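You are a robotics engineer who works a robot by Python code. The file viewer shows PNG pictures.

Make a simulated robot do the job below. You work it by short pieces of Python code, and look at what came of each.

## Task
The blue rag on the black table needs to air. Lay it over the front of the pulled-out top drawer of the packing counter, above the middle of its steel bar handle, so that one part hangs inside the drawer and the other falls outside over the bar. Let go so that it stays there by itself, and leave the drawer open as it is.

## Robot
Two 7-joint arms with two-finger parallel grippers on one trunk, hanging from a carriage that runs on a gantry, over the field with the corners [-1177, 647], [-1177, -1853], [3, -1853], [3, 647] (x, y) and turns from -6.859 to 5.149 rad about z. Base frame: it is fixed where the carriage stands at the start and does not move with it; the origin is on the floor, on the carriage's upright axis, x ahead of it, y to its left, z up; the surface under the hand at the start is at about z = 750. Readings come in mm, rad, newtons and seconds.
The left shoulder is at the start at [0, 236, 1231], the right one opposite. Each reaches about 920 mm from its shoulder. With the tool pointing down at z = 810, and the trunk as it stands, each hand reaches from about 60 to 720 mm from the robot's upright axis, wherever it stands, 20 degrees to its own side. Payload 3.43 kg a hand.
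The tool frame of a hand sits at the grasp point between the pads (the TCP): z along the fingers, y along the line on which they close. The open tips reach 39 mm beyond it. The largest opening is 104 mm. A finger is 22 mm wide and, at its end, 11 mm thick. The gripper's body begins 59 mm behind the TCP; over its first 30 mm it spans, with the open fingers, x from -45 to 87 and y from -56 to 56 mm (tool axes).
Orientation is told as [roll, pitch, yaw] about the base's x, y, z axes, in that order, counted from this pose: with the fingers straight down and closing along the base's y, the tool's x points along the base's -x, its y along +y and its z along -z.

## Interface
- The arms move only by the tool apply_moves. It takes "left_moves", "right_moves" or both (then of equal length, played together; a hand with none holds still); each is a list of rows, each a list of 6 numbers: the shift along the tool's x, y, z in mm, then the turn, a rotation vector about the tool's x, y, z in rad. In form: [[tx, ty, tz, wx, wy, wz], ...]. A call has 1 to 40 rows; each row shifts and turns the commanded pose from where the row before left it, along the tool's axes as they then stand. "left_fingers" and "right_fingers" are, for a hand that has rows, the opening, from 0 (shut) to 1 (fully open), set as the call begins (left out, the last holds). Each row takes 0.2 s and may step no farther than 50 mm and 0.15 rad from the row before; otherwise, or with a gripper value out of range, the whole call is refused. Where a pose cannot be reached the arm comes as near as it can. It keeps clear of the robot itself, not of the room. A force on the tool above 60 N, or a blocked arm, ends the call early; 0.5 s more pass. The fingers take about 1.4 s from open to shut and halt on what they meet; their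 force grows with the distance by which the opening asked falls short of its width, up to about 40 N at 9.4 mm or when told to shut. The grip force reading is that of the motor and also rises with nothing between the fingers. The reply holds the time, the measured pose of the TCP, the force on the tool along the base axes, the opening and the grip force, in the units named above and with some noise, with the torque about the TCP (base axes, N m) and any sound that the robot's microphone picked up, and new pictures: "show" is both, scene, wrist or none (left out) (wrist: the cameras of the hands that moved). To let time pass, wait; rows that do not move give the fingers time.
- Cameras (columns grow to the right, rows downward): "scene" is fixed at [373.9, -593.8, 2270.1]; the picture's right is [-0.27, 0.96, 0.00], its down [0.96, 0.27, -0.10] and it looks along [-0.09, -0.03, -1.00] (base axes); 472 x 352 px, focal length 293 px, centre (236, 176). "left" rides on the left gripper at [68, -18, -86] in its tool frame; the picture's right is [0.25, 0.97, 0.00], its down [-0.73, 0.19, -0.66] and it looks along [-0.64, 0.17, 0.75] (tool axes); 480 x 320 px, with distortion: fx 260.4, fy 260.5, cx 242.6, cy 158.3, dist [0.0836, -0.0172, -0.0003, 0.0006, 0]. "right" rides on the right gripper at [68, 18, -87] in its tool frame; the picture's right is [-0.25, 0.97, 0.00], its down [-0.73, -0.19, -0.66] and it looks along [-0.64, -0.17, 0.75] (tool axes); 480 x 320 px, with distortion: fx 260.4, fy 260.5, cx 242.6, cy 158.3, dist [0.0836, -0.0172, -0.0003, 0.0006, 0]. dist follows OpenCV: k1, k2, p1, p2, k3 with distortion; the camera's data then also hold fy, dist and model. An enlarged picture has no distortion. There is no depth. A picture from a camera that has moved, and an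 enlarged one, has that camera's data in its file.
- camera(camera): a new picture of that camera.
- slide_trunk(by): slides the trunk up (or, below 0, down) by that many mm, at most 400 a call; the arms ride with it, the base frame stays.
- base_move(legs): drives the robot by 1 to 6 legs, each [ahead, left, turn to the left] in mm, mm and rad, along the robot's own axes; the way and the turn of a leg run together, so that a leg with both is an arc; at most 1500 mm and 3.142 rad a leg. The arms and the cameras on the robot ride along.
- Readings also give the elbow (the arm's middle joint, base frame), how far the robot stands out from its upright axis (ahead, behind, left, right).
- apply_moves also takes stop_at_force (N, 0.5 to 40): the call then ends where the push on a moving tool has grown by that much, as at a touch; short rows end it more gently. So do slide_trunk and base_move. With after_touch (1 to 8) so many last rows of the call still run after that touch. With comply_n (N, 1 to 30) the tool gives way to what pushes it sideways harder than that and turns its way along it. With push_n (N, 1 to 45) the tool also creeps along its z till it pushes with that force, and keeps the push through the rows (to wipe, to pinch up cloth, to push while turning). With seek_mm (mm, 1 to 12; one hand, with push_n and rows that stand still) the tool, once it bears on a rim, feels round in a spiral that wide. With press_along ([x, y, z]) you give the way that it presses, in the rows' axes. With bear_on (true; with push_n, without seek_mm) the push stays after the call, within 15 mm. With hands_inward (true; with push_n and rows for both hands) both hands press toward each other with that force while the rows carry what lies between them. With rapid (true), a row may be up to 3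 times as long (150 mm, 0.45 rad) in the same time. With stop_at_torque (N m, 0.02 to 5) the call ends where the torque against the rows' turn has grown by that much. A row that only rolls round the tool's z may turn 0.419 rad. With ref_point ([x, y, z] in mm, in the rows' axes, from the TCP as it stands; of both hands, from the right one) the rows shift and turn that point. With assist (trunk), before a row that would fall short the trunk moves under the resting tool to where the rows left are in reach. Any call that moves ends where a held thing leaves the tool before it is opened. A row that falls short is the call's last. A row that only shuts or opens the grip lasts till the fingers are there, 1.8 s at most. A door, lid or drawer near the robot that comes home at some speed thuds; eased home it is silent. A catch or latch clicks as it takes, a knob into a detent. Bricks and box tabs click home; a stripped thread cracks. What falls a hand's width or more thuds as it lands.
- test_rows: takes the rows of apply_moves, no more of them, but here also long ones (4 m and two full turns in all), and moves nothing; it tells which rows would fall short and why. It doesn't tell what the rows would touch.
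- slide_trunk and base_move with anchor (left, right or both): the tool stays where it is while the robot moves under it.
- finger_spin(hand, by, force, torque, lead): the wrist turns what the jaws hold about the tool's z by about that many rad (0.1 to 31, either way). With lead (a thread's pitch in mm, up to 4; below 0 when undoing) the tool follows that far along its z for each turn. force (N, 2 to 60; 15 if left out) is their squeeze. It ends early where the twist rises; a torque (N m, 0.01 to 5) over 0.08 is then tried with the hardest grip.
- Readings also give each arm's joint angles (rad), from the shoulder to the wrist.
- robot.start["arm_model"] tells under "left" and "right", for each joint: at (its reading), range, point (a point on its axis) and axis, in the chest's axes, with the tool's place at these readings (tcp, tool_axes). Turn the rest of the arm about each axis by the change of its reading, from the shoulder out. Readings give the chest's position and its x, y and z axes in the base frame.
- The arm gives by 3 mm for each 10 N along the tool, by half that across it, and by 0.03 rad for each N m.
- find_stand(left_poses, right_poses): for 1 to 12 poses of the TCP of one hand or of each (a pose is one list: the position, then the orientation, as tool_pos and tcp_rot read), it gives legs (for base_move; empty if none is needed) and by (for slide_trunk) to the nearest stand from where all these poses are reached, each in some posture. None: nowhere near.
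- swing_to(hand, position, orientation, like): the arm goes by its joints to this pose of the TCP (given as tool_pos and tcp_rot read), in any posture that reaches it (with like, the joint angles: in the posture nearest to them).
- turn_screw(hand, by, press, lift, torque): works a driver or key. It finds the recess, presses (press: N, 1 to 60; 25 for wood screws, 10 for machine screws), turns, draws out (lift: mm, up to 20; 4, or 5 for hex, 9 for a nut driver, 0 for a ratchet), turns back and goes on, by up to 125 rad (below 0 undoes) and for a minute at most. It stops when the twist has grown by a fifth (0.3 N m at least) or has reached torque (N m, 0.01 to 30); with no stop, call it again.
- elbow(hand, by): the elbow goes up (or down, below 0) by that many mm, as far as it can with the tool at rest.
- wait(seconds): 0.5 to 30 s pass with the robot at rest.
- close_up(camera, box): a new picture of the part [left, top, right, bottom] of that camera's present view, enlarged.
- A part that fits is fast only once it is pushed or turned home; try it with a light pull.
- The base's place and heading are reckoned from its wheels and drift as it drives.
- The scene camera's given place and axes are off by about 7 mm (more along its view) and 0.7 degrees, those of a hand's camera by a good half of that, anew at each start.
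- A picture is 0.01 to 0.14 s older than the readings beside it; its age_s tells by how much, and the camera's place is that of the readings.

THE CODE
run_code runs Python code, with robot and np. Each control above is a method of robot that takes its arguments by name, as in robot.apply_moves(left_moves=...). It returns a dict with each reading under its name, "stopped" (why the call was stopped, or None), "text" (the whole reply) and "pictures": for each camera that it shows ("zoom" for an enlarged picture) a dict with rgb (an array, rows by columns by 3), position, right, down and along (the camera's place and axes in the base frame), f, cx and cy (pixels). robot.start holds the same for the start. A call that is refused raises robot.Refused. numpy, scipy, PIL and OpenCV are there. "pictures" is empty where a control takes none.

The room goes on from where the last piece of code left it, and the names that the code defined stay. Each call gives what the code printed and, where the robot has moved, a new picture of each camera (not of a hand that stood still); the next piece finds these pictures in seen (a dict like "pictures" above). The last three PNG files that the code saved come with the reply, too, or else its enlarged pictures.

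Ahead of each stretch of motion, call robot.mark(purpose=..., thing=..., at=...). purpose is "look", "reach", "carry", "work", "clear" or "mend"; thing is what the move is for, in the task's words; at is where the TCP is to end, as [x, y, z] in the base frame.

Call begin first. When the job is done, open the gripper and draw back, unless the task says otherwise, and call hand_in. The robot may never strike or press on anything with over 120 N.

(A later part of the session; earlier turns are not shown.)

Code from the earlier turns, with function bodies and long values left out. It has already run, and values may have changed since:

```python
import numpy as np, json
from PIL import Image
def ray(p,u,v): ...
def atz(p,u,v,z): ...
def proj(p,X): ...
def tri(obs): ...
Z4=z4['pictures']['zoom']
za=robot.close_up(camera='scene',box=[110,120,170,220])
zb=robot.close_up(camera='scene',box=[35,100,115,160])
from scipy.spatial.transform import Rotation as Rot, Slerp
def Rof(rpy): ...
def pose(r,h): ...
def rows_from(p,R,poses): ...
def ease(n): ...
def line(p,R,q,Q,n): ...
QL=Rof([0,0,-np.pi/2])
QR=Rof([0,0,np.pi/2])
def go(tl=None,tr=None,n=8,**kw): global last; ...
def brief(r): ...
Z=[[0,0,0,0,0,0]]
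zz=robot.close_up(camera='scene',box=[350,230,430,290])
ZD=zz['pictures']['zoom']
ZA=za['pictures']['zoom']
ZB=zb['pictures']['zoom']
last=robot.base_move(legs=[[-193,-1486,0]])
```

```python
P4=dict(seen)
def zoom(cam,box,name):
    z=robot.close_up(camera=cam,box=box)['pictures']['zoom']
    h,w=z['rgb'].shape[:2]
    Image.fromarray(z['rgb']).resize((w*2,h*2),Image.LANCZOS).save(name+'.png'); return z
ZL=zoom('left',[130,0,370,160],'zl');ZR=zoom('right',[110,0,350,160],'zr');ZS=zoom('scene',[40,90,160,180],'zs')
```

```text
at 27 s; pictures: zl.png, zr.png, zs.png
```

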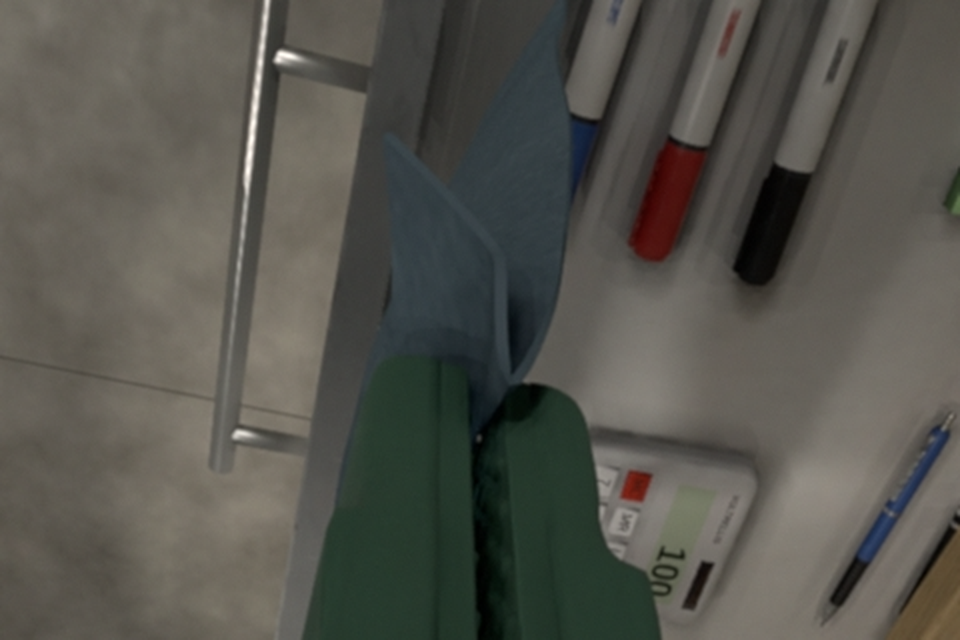

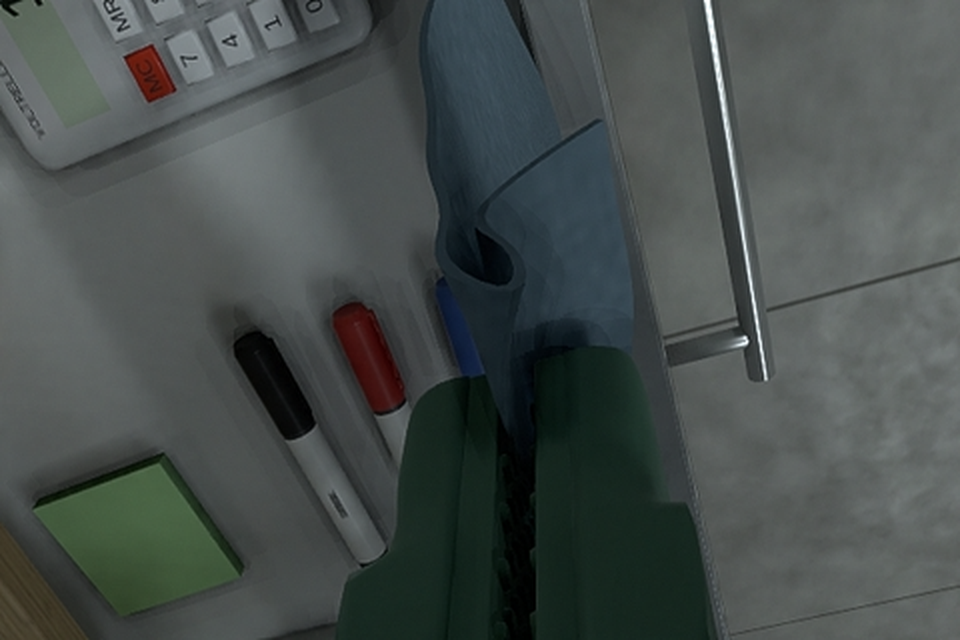

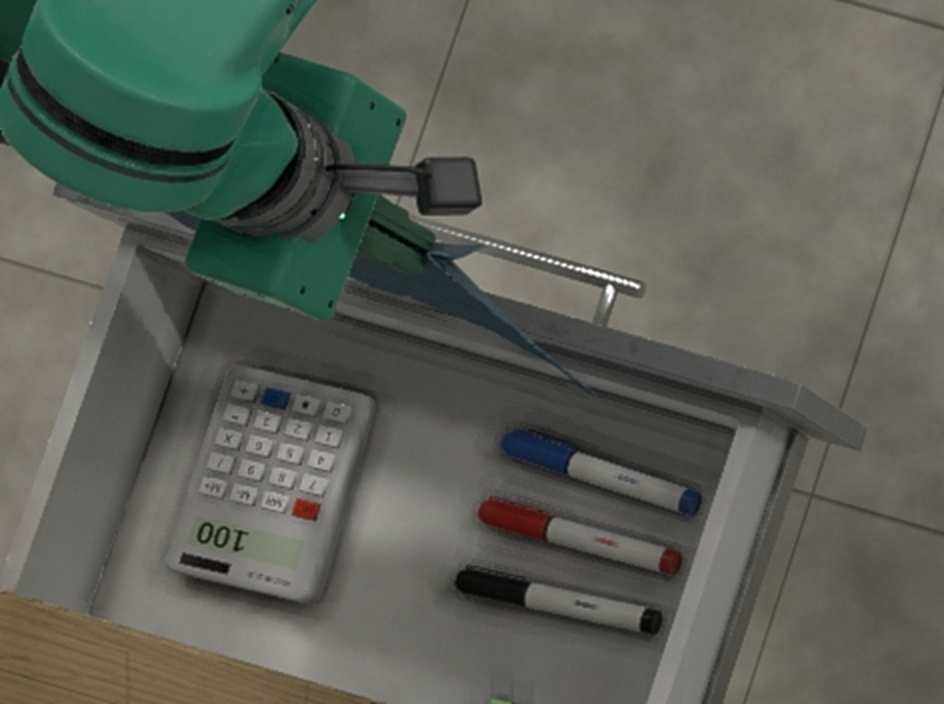

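```python
h2=lambda p,u,v:(p,u/2,v/2)
pts={'post+y':[(278,61),(746,339),(611,286)],'MC':[(636,486),(150,73),(306,510)],'redring':[(688,143),(392,409),(551,526)],'blackring':[(792,169),(301,434),(528,593)]}
for k,(a,b,c) in pts.items():
    X,e=tri([h2(ZL,*a),h2(ZR,*b)]);print(k,X,e,'scene at that z',atz(ZS,c[0]/2,c[1]/2,X[2]))
for z in (770,790):
    print(z,'bar ends',atz(ZL,220/2,468/2,z),atz(ZR,762/2,377/2,z),'posts',atz(ZL,236/2,435/2,z),atz(ZL,278/2,61/2,z),atz(ZR,746/2,339/2,z))
    print('  bar line',atz(ZL,271/2,2,z),atz(ZR,703/2,2,z))
for z in (840,860,880):
    print(z,'front outer L',[atz(ZL,u/2,v/2,z) for u,v in [(385,2),(366,92),(308,438),(279,636)]],'inner',[atz(ZL,u/2,v/2,z) for u,v in [(446,2),(418,150)]])
    print(z,'front outer R',[atz(ZR,u/2,v/2,z) for u,v in [(587,2),(667,345),(727,636)]],'inner',[atz(ZR,u/2,v/2,z) for u,v in [(521,2),(540,68)]])
for z in (880,900,920): print('rag corner',atz(ZS,597/2,394/2,z),atz(ZL,563/2,0,z))
print('counter corner',tri([(P4['right'],173,224),(Z4,180,120)]))
```

```text
post+y [  172.2 -1299.5   786.4] [array([-0.9, -0.2]), array([-0.7,  0.2])] scene at that z [  155.3 -1290.9   786.4]
MC [  376.7 -1461.6   759.5] [array([1.1, 0.5]), array([ 1.6, -0.6])] scene at that z [  351.9 -1451.5   759.5]
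redring [  338.8 -1297.5   761.1] [array([0.3, 0.1]), array([ 0.4, -0.1])] scene at that z [  317.5 -1290.4   761.1]
blackring [  385.7 -1297.2   761.4] [array([1.2, 0.5]), array([ 1.1, -0.4])] scene at that z [  364.4 -1290.9   761.4]
770 bar ends [  166.6 -1492.3   770. ] [  166.  -1270.2   770. ] posts [  172.4 -1471.7   770. ] [  171.4 -1303.6   770. ] [  170.3 -1290.9   770. ]
  bar line [  166.5 -1285.1   770. ] [  166.  -1427.3   770. ]
790 bar ends [  168.5 -1478.9   790. ] [  167.7 -1281.5   790. ] posts [  174.1 -1459.3   790. ] [  173.2 -1298.6   790. ] [  171.8 -1301.3   790. ]
  bar line [  168.4 -1280.9   790. ] [  167.7 -1431.6   790. ]
840 front outer L [array([  208.2, -1261.6,   840. ]), array([  207. , -1288.6,   840. ]), array([  207.3, -1422.8,   840. ]), array([  209.5, -1533.3,   840. ])] inner [array([  226.8, -1257.2,   840. ]), array([  227.6, -1302.4,   840. ])]
840 front outer R [array([  206.7, -1452.8,   840. ]), array([  205. , -1333.1,   840. ]), array([  206.5, -1179.8,   840. ])] inner [array([  226.4, -1458.5,   840. ]), array([  225.8, -1438.9,   840. ])]
860 front outer L [array([  208.3, -1257.9,   860. ]), array([  207.2, -1283.4,   860. ]), array([  207.5, -1410.6,   860. ]), array([  209.6, -1515.3,   860. ])] inner [array([  226. , -1253.7,   860. ]), array([  226.7, -1296.6,   860. ])]
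860 front outer R [array([  206.6, -1456.5,   860. ]), array([  205. , -1343.2,   860. ]), array([  206.4, -1198. ,   860. ])] inner [array([  225.3, -1461.9,   860. ]), array([  224.6, -1443.4,   860. ])]
880 front outer L [array([  208.5, -1254.1,   880. ]), array([  207.5, -1278.3,   880. ]), array([  207.7, -1398.4,   880. ]), array([  209.6, -1497.3,   880. ])] inner [array([  225.2, -1250.2,   880. ]), array([  225.9, -1290.7,   880. ])]
880 front outer R [array([  206.5, -1460.2,   880. ]), array([  205. , -1353.2,   880. ]), array([  206.3, -1216.2,   880. ])] inner [array([  224.1, -1465.3,   880. ]), array([  223.5, -1447.8,   880. ])]
rag corner [  236.1 -1234.1   880. ] [  257.1 -1242.1   880. ]
rag corner [  238.1 -1224.9   900. ] [  254.4 -1239.1   900. ]
rag corner [  240.1 -1215.6   920. ] [  251.7 -1236.1   920. ]
counter corner (array([  464.9, -1112.4,   887.9]), [array([ 5.1, -0.4]), array([-3.2,  3.1])])
at 27 s; pictures: none, as the robot has not moved
```

```python
cmd={h:pose(last,h) for h in ('left','right')}
YH={'left':-1280.5,'right':-1474.5};QH={'left':QL,'right':QR}
def hp(h,tx,tz,tilt):
    Q=Rot.from_rotvec([0,-tilt,0]).as_matrix()@QH[h]
    return np.array([tx,YH[h],tz])-31*Q[:,2],Q
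print(hp('left',137,807,0.6))
def lower(h,n=11):
    p,R=cmd[h];q,Q=hp(h,257,957,0)
    out=[]
    w=Rot.from_matrix(R.T@Q).as_rotvec()
    for s in ease(n):
        sxy=min(1,s/0.45); sxy=1-(1-sxy)**2
        x=p+(q-p)*np.array([sxy,sxy,s]); out.append((x,R@Rot.from_rotvec(w*sxy).as_matrix()))
    return out
way=np.array([[257,957],[226,959],[195,953],[165,937],[143,914],[130,886],[126,856],[130,830],[140,808]],float)
from scipy.interpolate import CubicSpline
d=np.r_[0,np.cumsum(np.linalg.norm(np.diff(way,axis=0),axis=1))];cs=CubicSpline(d/d[-1],way)
TILT=0.65
def arc(h,n=18): return [hp(h,*cs(s),TILT*s) for s in ease(n)]
t=robot.test_rows(**{h+'_moves':rows_from(*cmd[h],lower(h)+arc(h)+[hp(h,90,900,TILT)]) for h in cmd});print(t['text'])
```

```text
(array([  119.5, -1280.5,   832.6]), array([[-0. ,  0.8,  0.6],
       [ 1. ,  0. ,  0. ],
       [-0. ,  0.6, -0.8]]))
every row is in reach
at 27 s; pictures: scene
```

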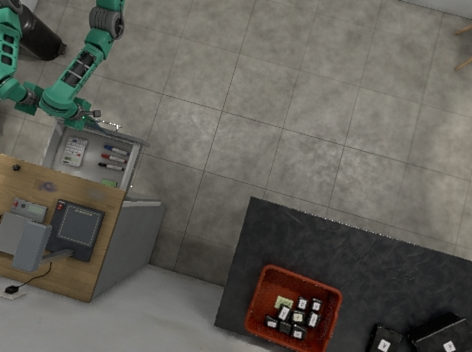

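```python
def play(ps,**kw):
    global last
    last=robot.apply_moves(**{h+'_moves':rows_from(*cmd[h],ps[h]) for h in ps},**kw)
    for h in ps: cmd[h]=ps[h][-1] if not last['stopped'] else pose(last,h)
    brief(last)
robot.mark(purpose='carry',thing='blue rag',at=[257,-1377,988])
play({h:lower(h,13) for h in cmd},show='none')
ZS=zoom('scene',[40,90,160,180],'zs')
```

```text
t 29.7 stopped None
left [257.2, -1280.2, 990.0] [0.0, -0.003, -1.576] F [0.2, 0.9, 0.0] w 2.1 g 40.0
right [258.2, -1473.1, 987.7] [-0.001, 0.004, 1.57] F [-0.5, -0.7, 0.3] w 1.9 g 40.0
at 30 s; pictures: scene, right, left, zs.png
```

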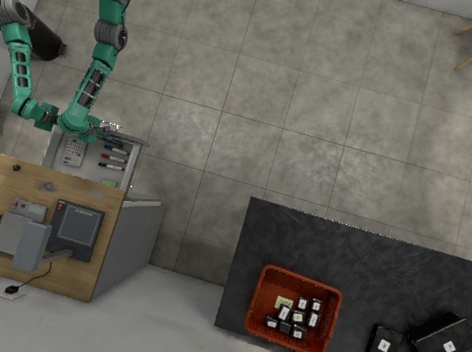

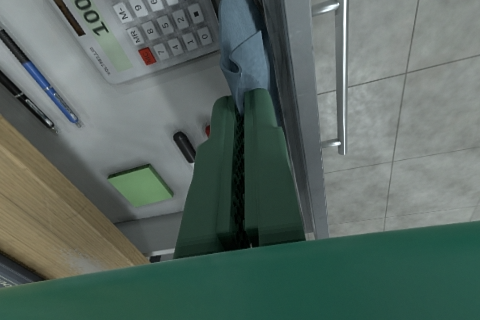

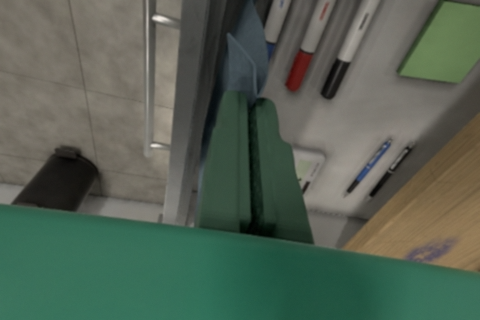

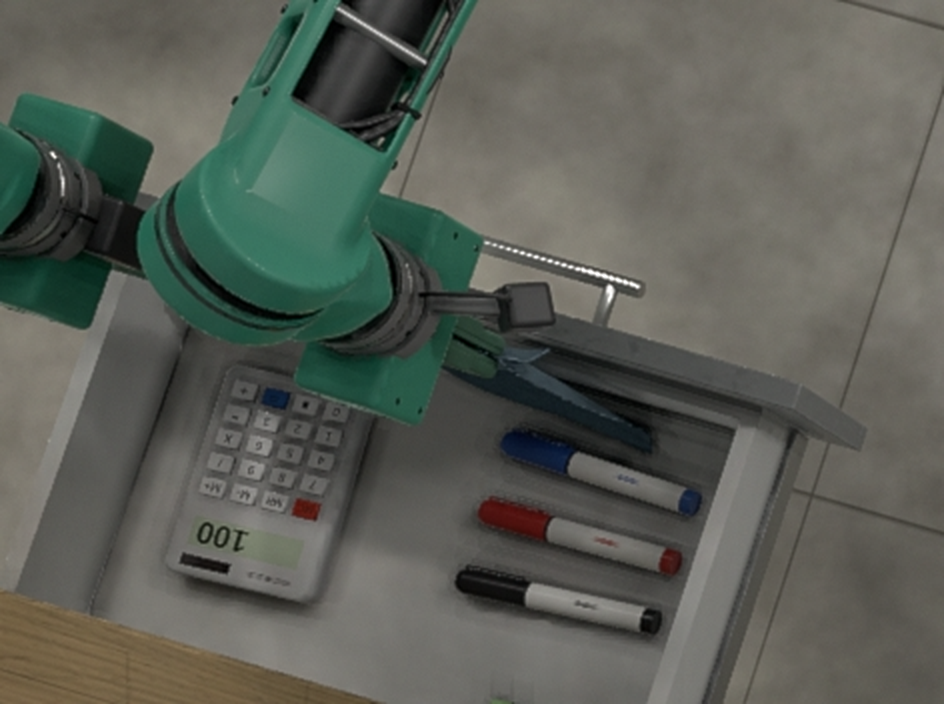

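```python
P5=dict(seen)
ZL2=zoom('left',[100,0,340,160],'zl');ZR2=zoom('right',[160,0,400,160],'zr')
print(atz(ZS,652/2,447/2,750),atz(ZS,652/2,447/2,765))
for z in (840,855,870):
    print(z,atz(P5['left'],182,10,z),atz(P5['left'],210,10,z),atz(P5['right'],312,10,z),atz(P5['right'],284,10,z))
print(tri([(P5['left'],153,17),(P5['right'],340,143),h2(ZL,278,61),h2(ZR,746,339)]))
print(tri([(P5['left'],151,145),(P5['right'],339,5),h2(ZL,236,435)]))
```

```text
[  247.5 -1247.1   750. ] [  248.8 -1240.7   765. ]
840 [  205.8 -1273.3   840. ] [  227.1 -1267.6   840. ] [  200.3 -1480.5   840. ] [  221.3 -1486.3   840. ]
855 [  208.  -1269.4   855. ] [  227.9 -1264.1   855. ] [  202.8 -1484.4   855. ] [  222.4 -1489.9   855. ]
870 [  210.1 -1265.5   870. ] [  228.7 -1260.5   870. ] [  205.3 -1488.4   870. ] [  223.6 -1493.4   870. ]
(array([  171.3, -1299.5,   790.2]), [array([-1. , -0.4]), array([-2.8, -0.5]), array([-2.8,  0.8]), array([1.1, 1.9])])
(array([  170.8, -1463.3,   787.4]), [array([-0.6, -0.8]), array([-4.4,  2.1]), array([-3.6,  1.6])])
at 30 s; pictures: zl.png, zr.png
```

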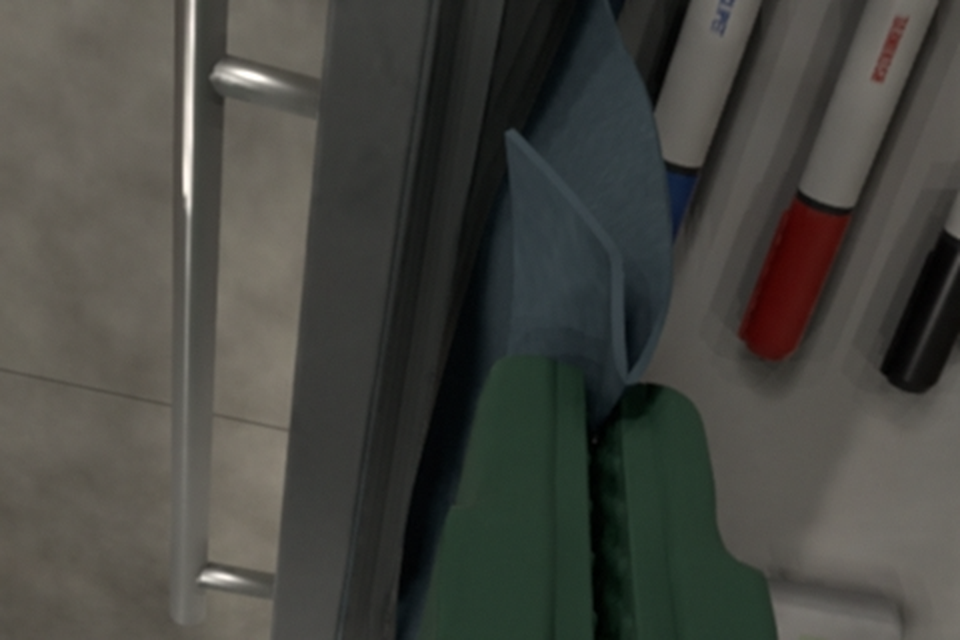

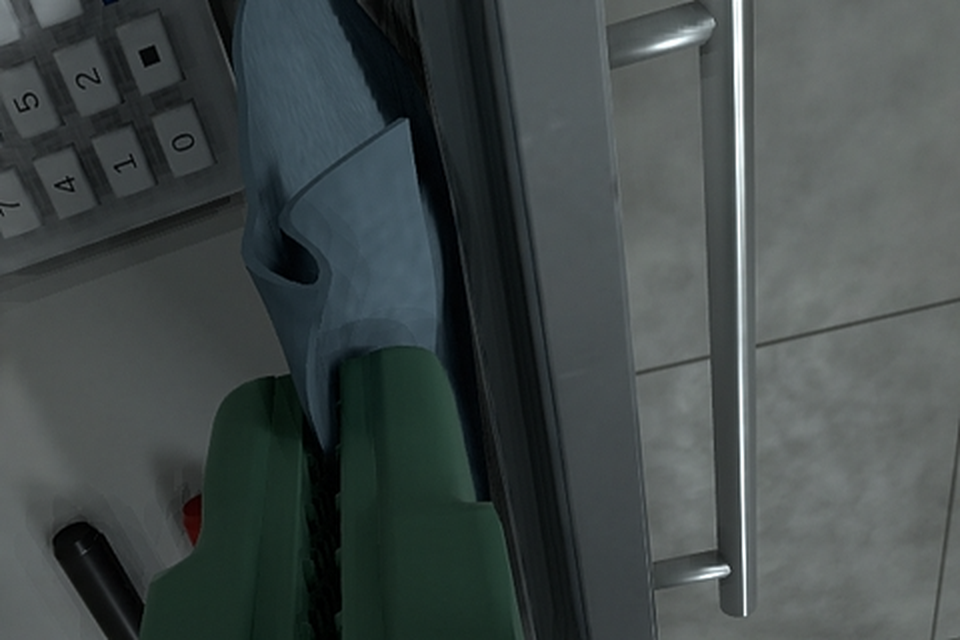

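```python
robot.mark(purpose='carry',thing='blue rag',at=[121,-1377,833])
play({h:arc(h,18) for h in cmd},show='none')
ZS=zoom('scene',[40,90,160,180],'zs')
```

```text
t 34.1 stopped None
left [122.4, -1278.8, 832.8] [0.649, 0.001, -1.569] F [0.0, -0.8, 0.1] w 2.1 g 40.0
right [121.8, -1473.2, 834.5] [-0.647, 0.0, 1.569] F [-1.0, 0.7, 0.5] w 1.9 g 39.7
at 34 s; pictures: scene, right, left, zs.png
```

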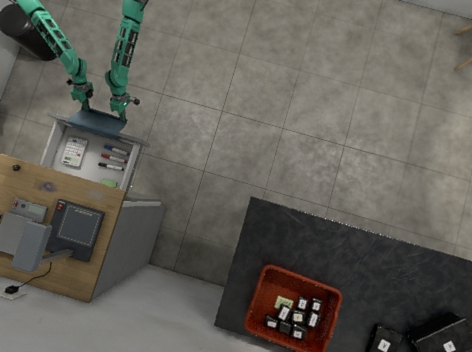

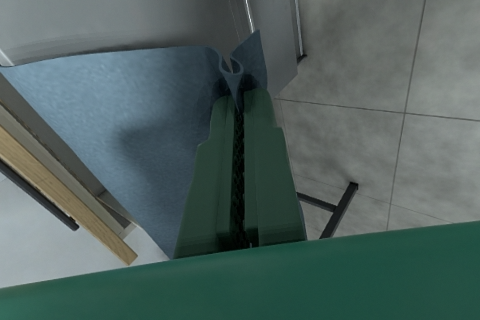

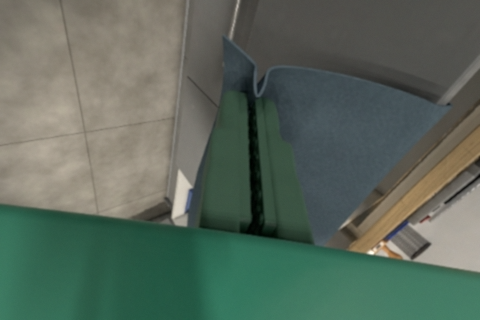

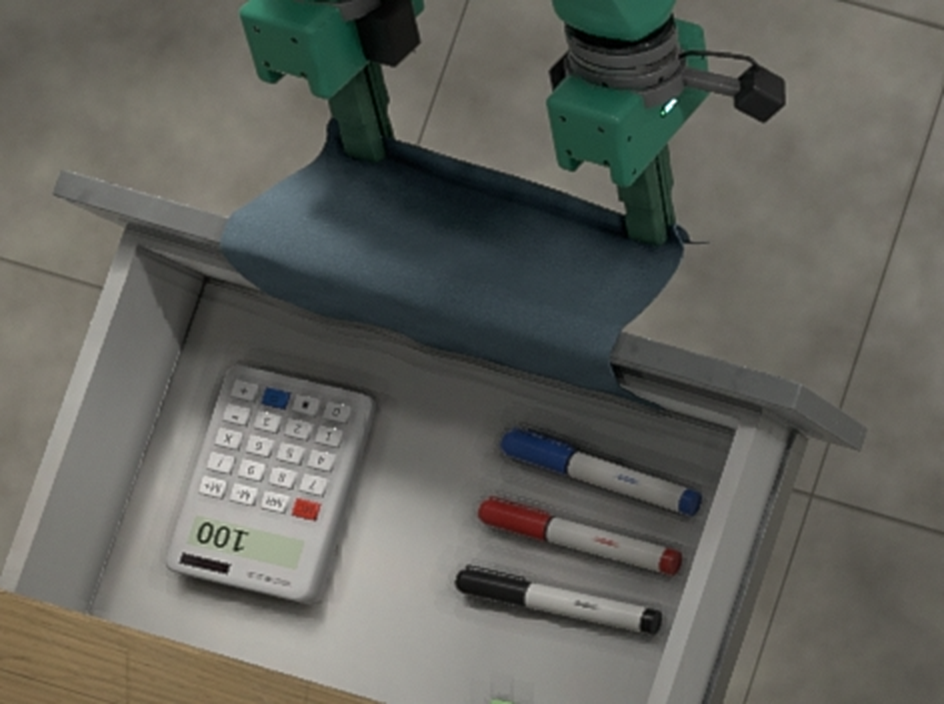

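```python
a,b=atz(ZS,224/2,235/2,857),atz(ZS,617/2,343/2,857);print(a,b,(a+b)/2,'front centre',(atz(ZS,58/2,183/2,857)+atz(ZS,798/2,394/2,857))/2)
for z in (750,765,780,795): print(atz(ZS,672/2,412/2,z))
ZS2=zoom('scene',[60,105,140,165],'zs2')
```

```text
[  201.3 -1502.6   857. ] [  199.5 -1242.7   857. ] [  200.4 -1372.6   857. ] front centre [  198.8 -1369.    857. ]
[  221.1 -1241.6   750. ]
[  222.6 -1235.2   765. ]
[  224.1 -1228.8   780. ]
[  225.6 -1222.4   795. ]
at 34 s; pictures: zs2.png
```

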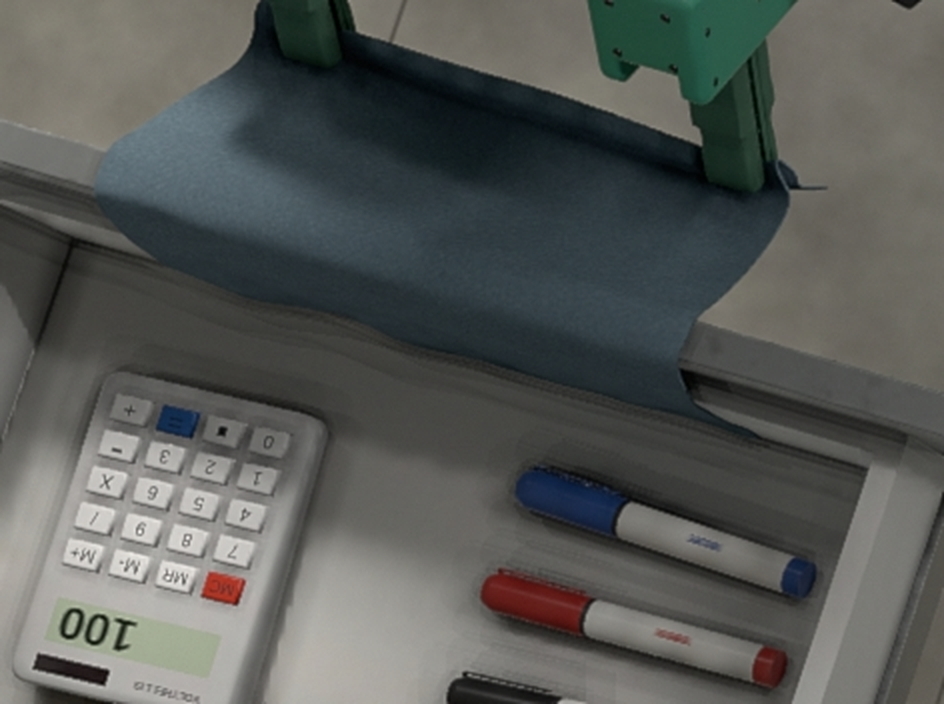

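```python
robot.mark(purpose='clear',thing='blue rag',at=[121,-1377,833])
last=robot.apply_moves(left_moves=Z*4,right_moves=Z*4,left_fingers=0.36,right_fingers=0.36,show='none');brief(last)
ZS=zoom('scene',[40,90,160,180],'zs')
```

```text
t 35.9 stopped None
left [122.1, -1278.8, 832.7] [0.649, 0.001, -1.569] F [0.0, -0.2, -0.6] w 37.2 g 0.0
right [121.4, -1473.3, 834.3] [-0.646, 0.003, 1.568] F [0.1, -0.1, 0.3] w 37.4 g 0.0
at 36 s; pictures: scene, right, left, zs.png
```

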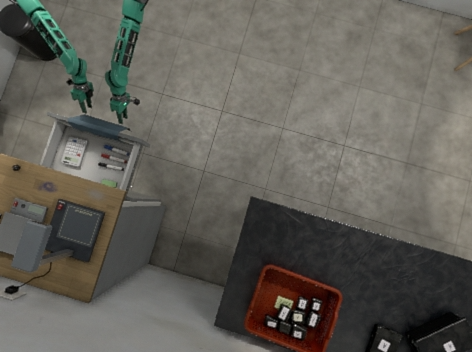

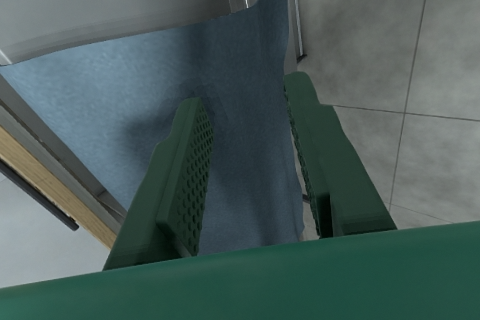

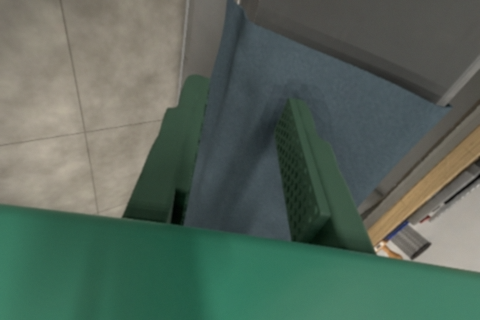

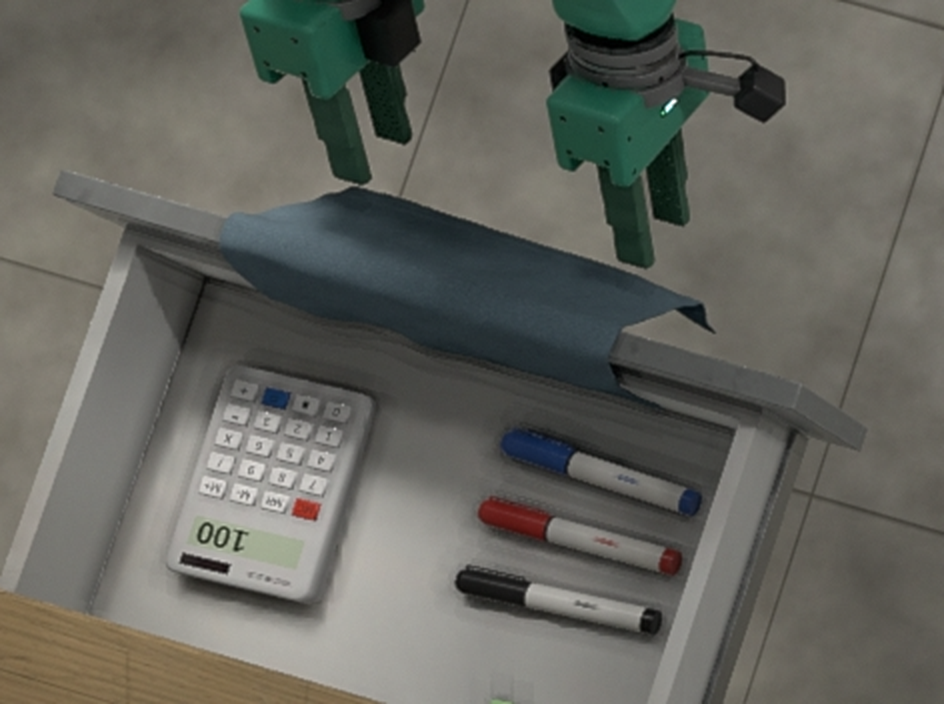

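```python
ps={h:line(*cmd[h],cmd[h][0]+np.array([-115,0,135]),cmd[h][1],8) for h in cmd}
t=robot.test_rows(**{h+'_moves':rows_from(*cmd[h],ps[h]) for h in ps});print(t['text'])
if 'every row is in reach' in t['text']:
    robot.mark(purpose='clear',thing='blue rag',at=[6,-1377,968])
    play(ps,left_fingers=1,right_fingers=1,show='none')
    ZS3=zoom('scene',[40,90,160,180],'zs_a')
    last=robot.wait(seconds=3)
    ZS4=zoom('scene',[40,90,160,180],'zs_b')
```

```text
every row is in reach
t 39.2 stopped None
left [7.4, -1278.3, 969.5] [0.648, 0.0, -1.57] F [-0.2, -0.5, 0.3] w 103.9 g 0.1
right [6.6, -1475.0, 966.5] [-0.65, 0.002, 1.571] F [-0.1, -0.1, -0.6] w 103.7 g 0.0
at 42 s; pictures: scene, right, left, zs_a.png, zs_b.png
```

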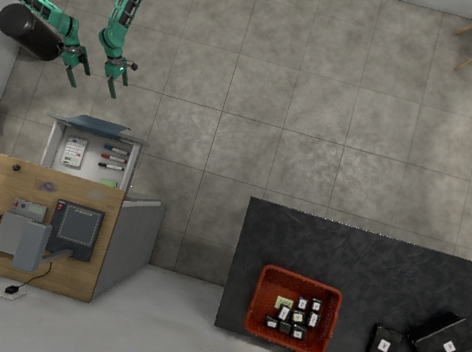

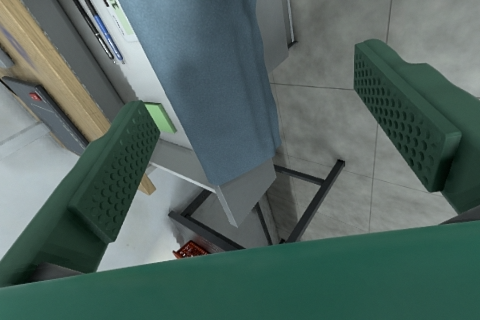

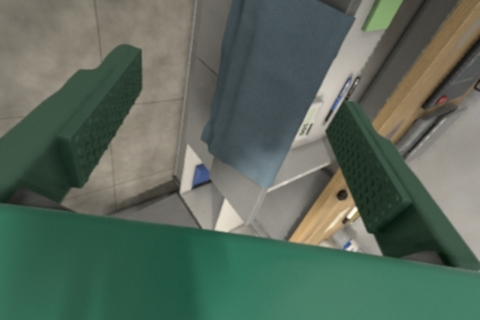

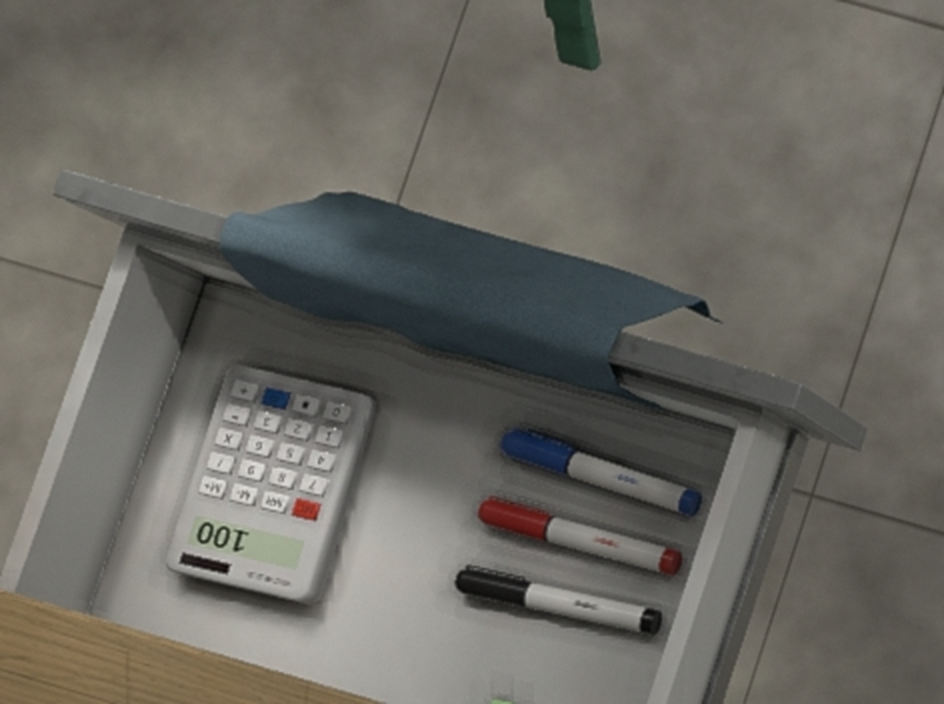

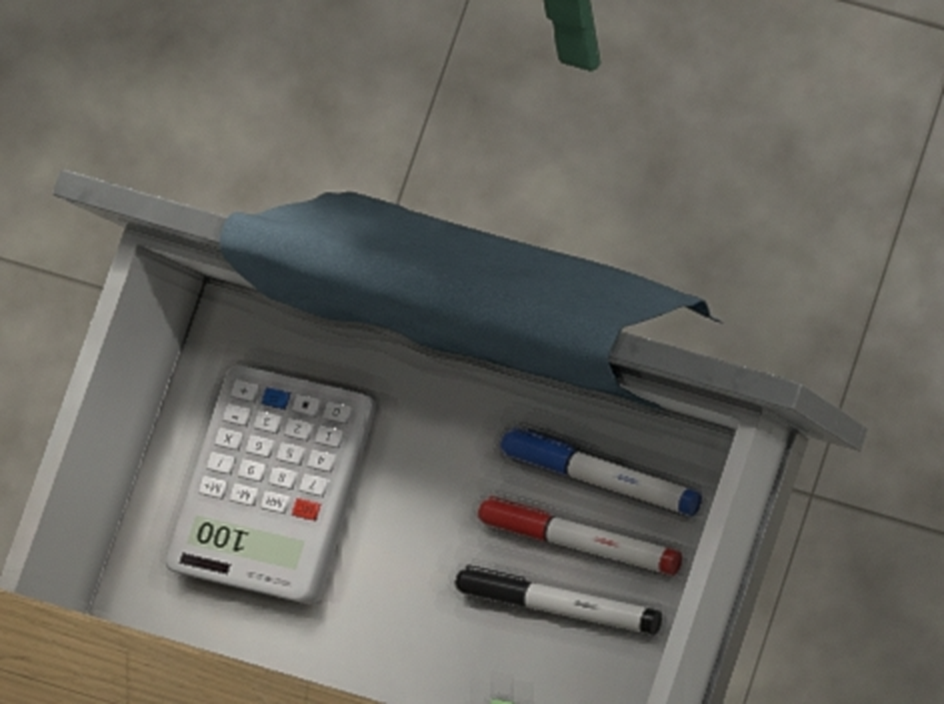

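Request:
hand_in()

```text
Handed in.
```

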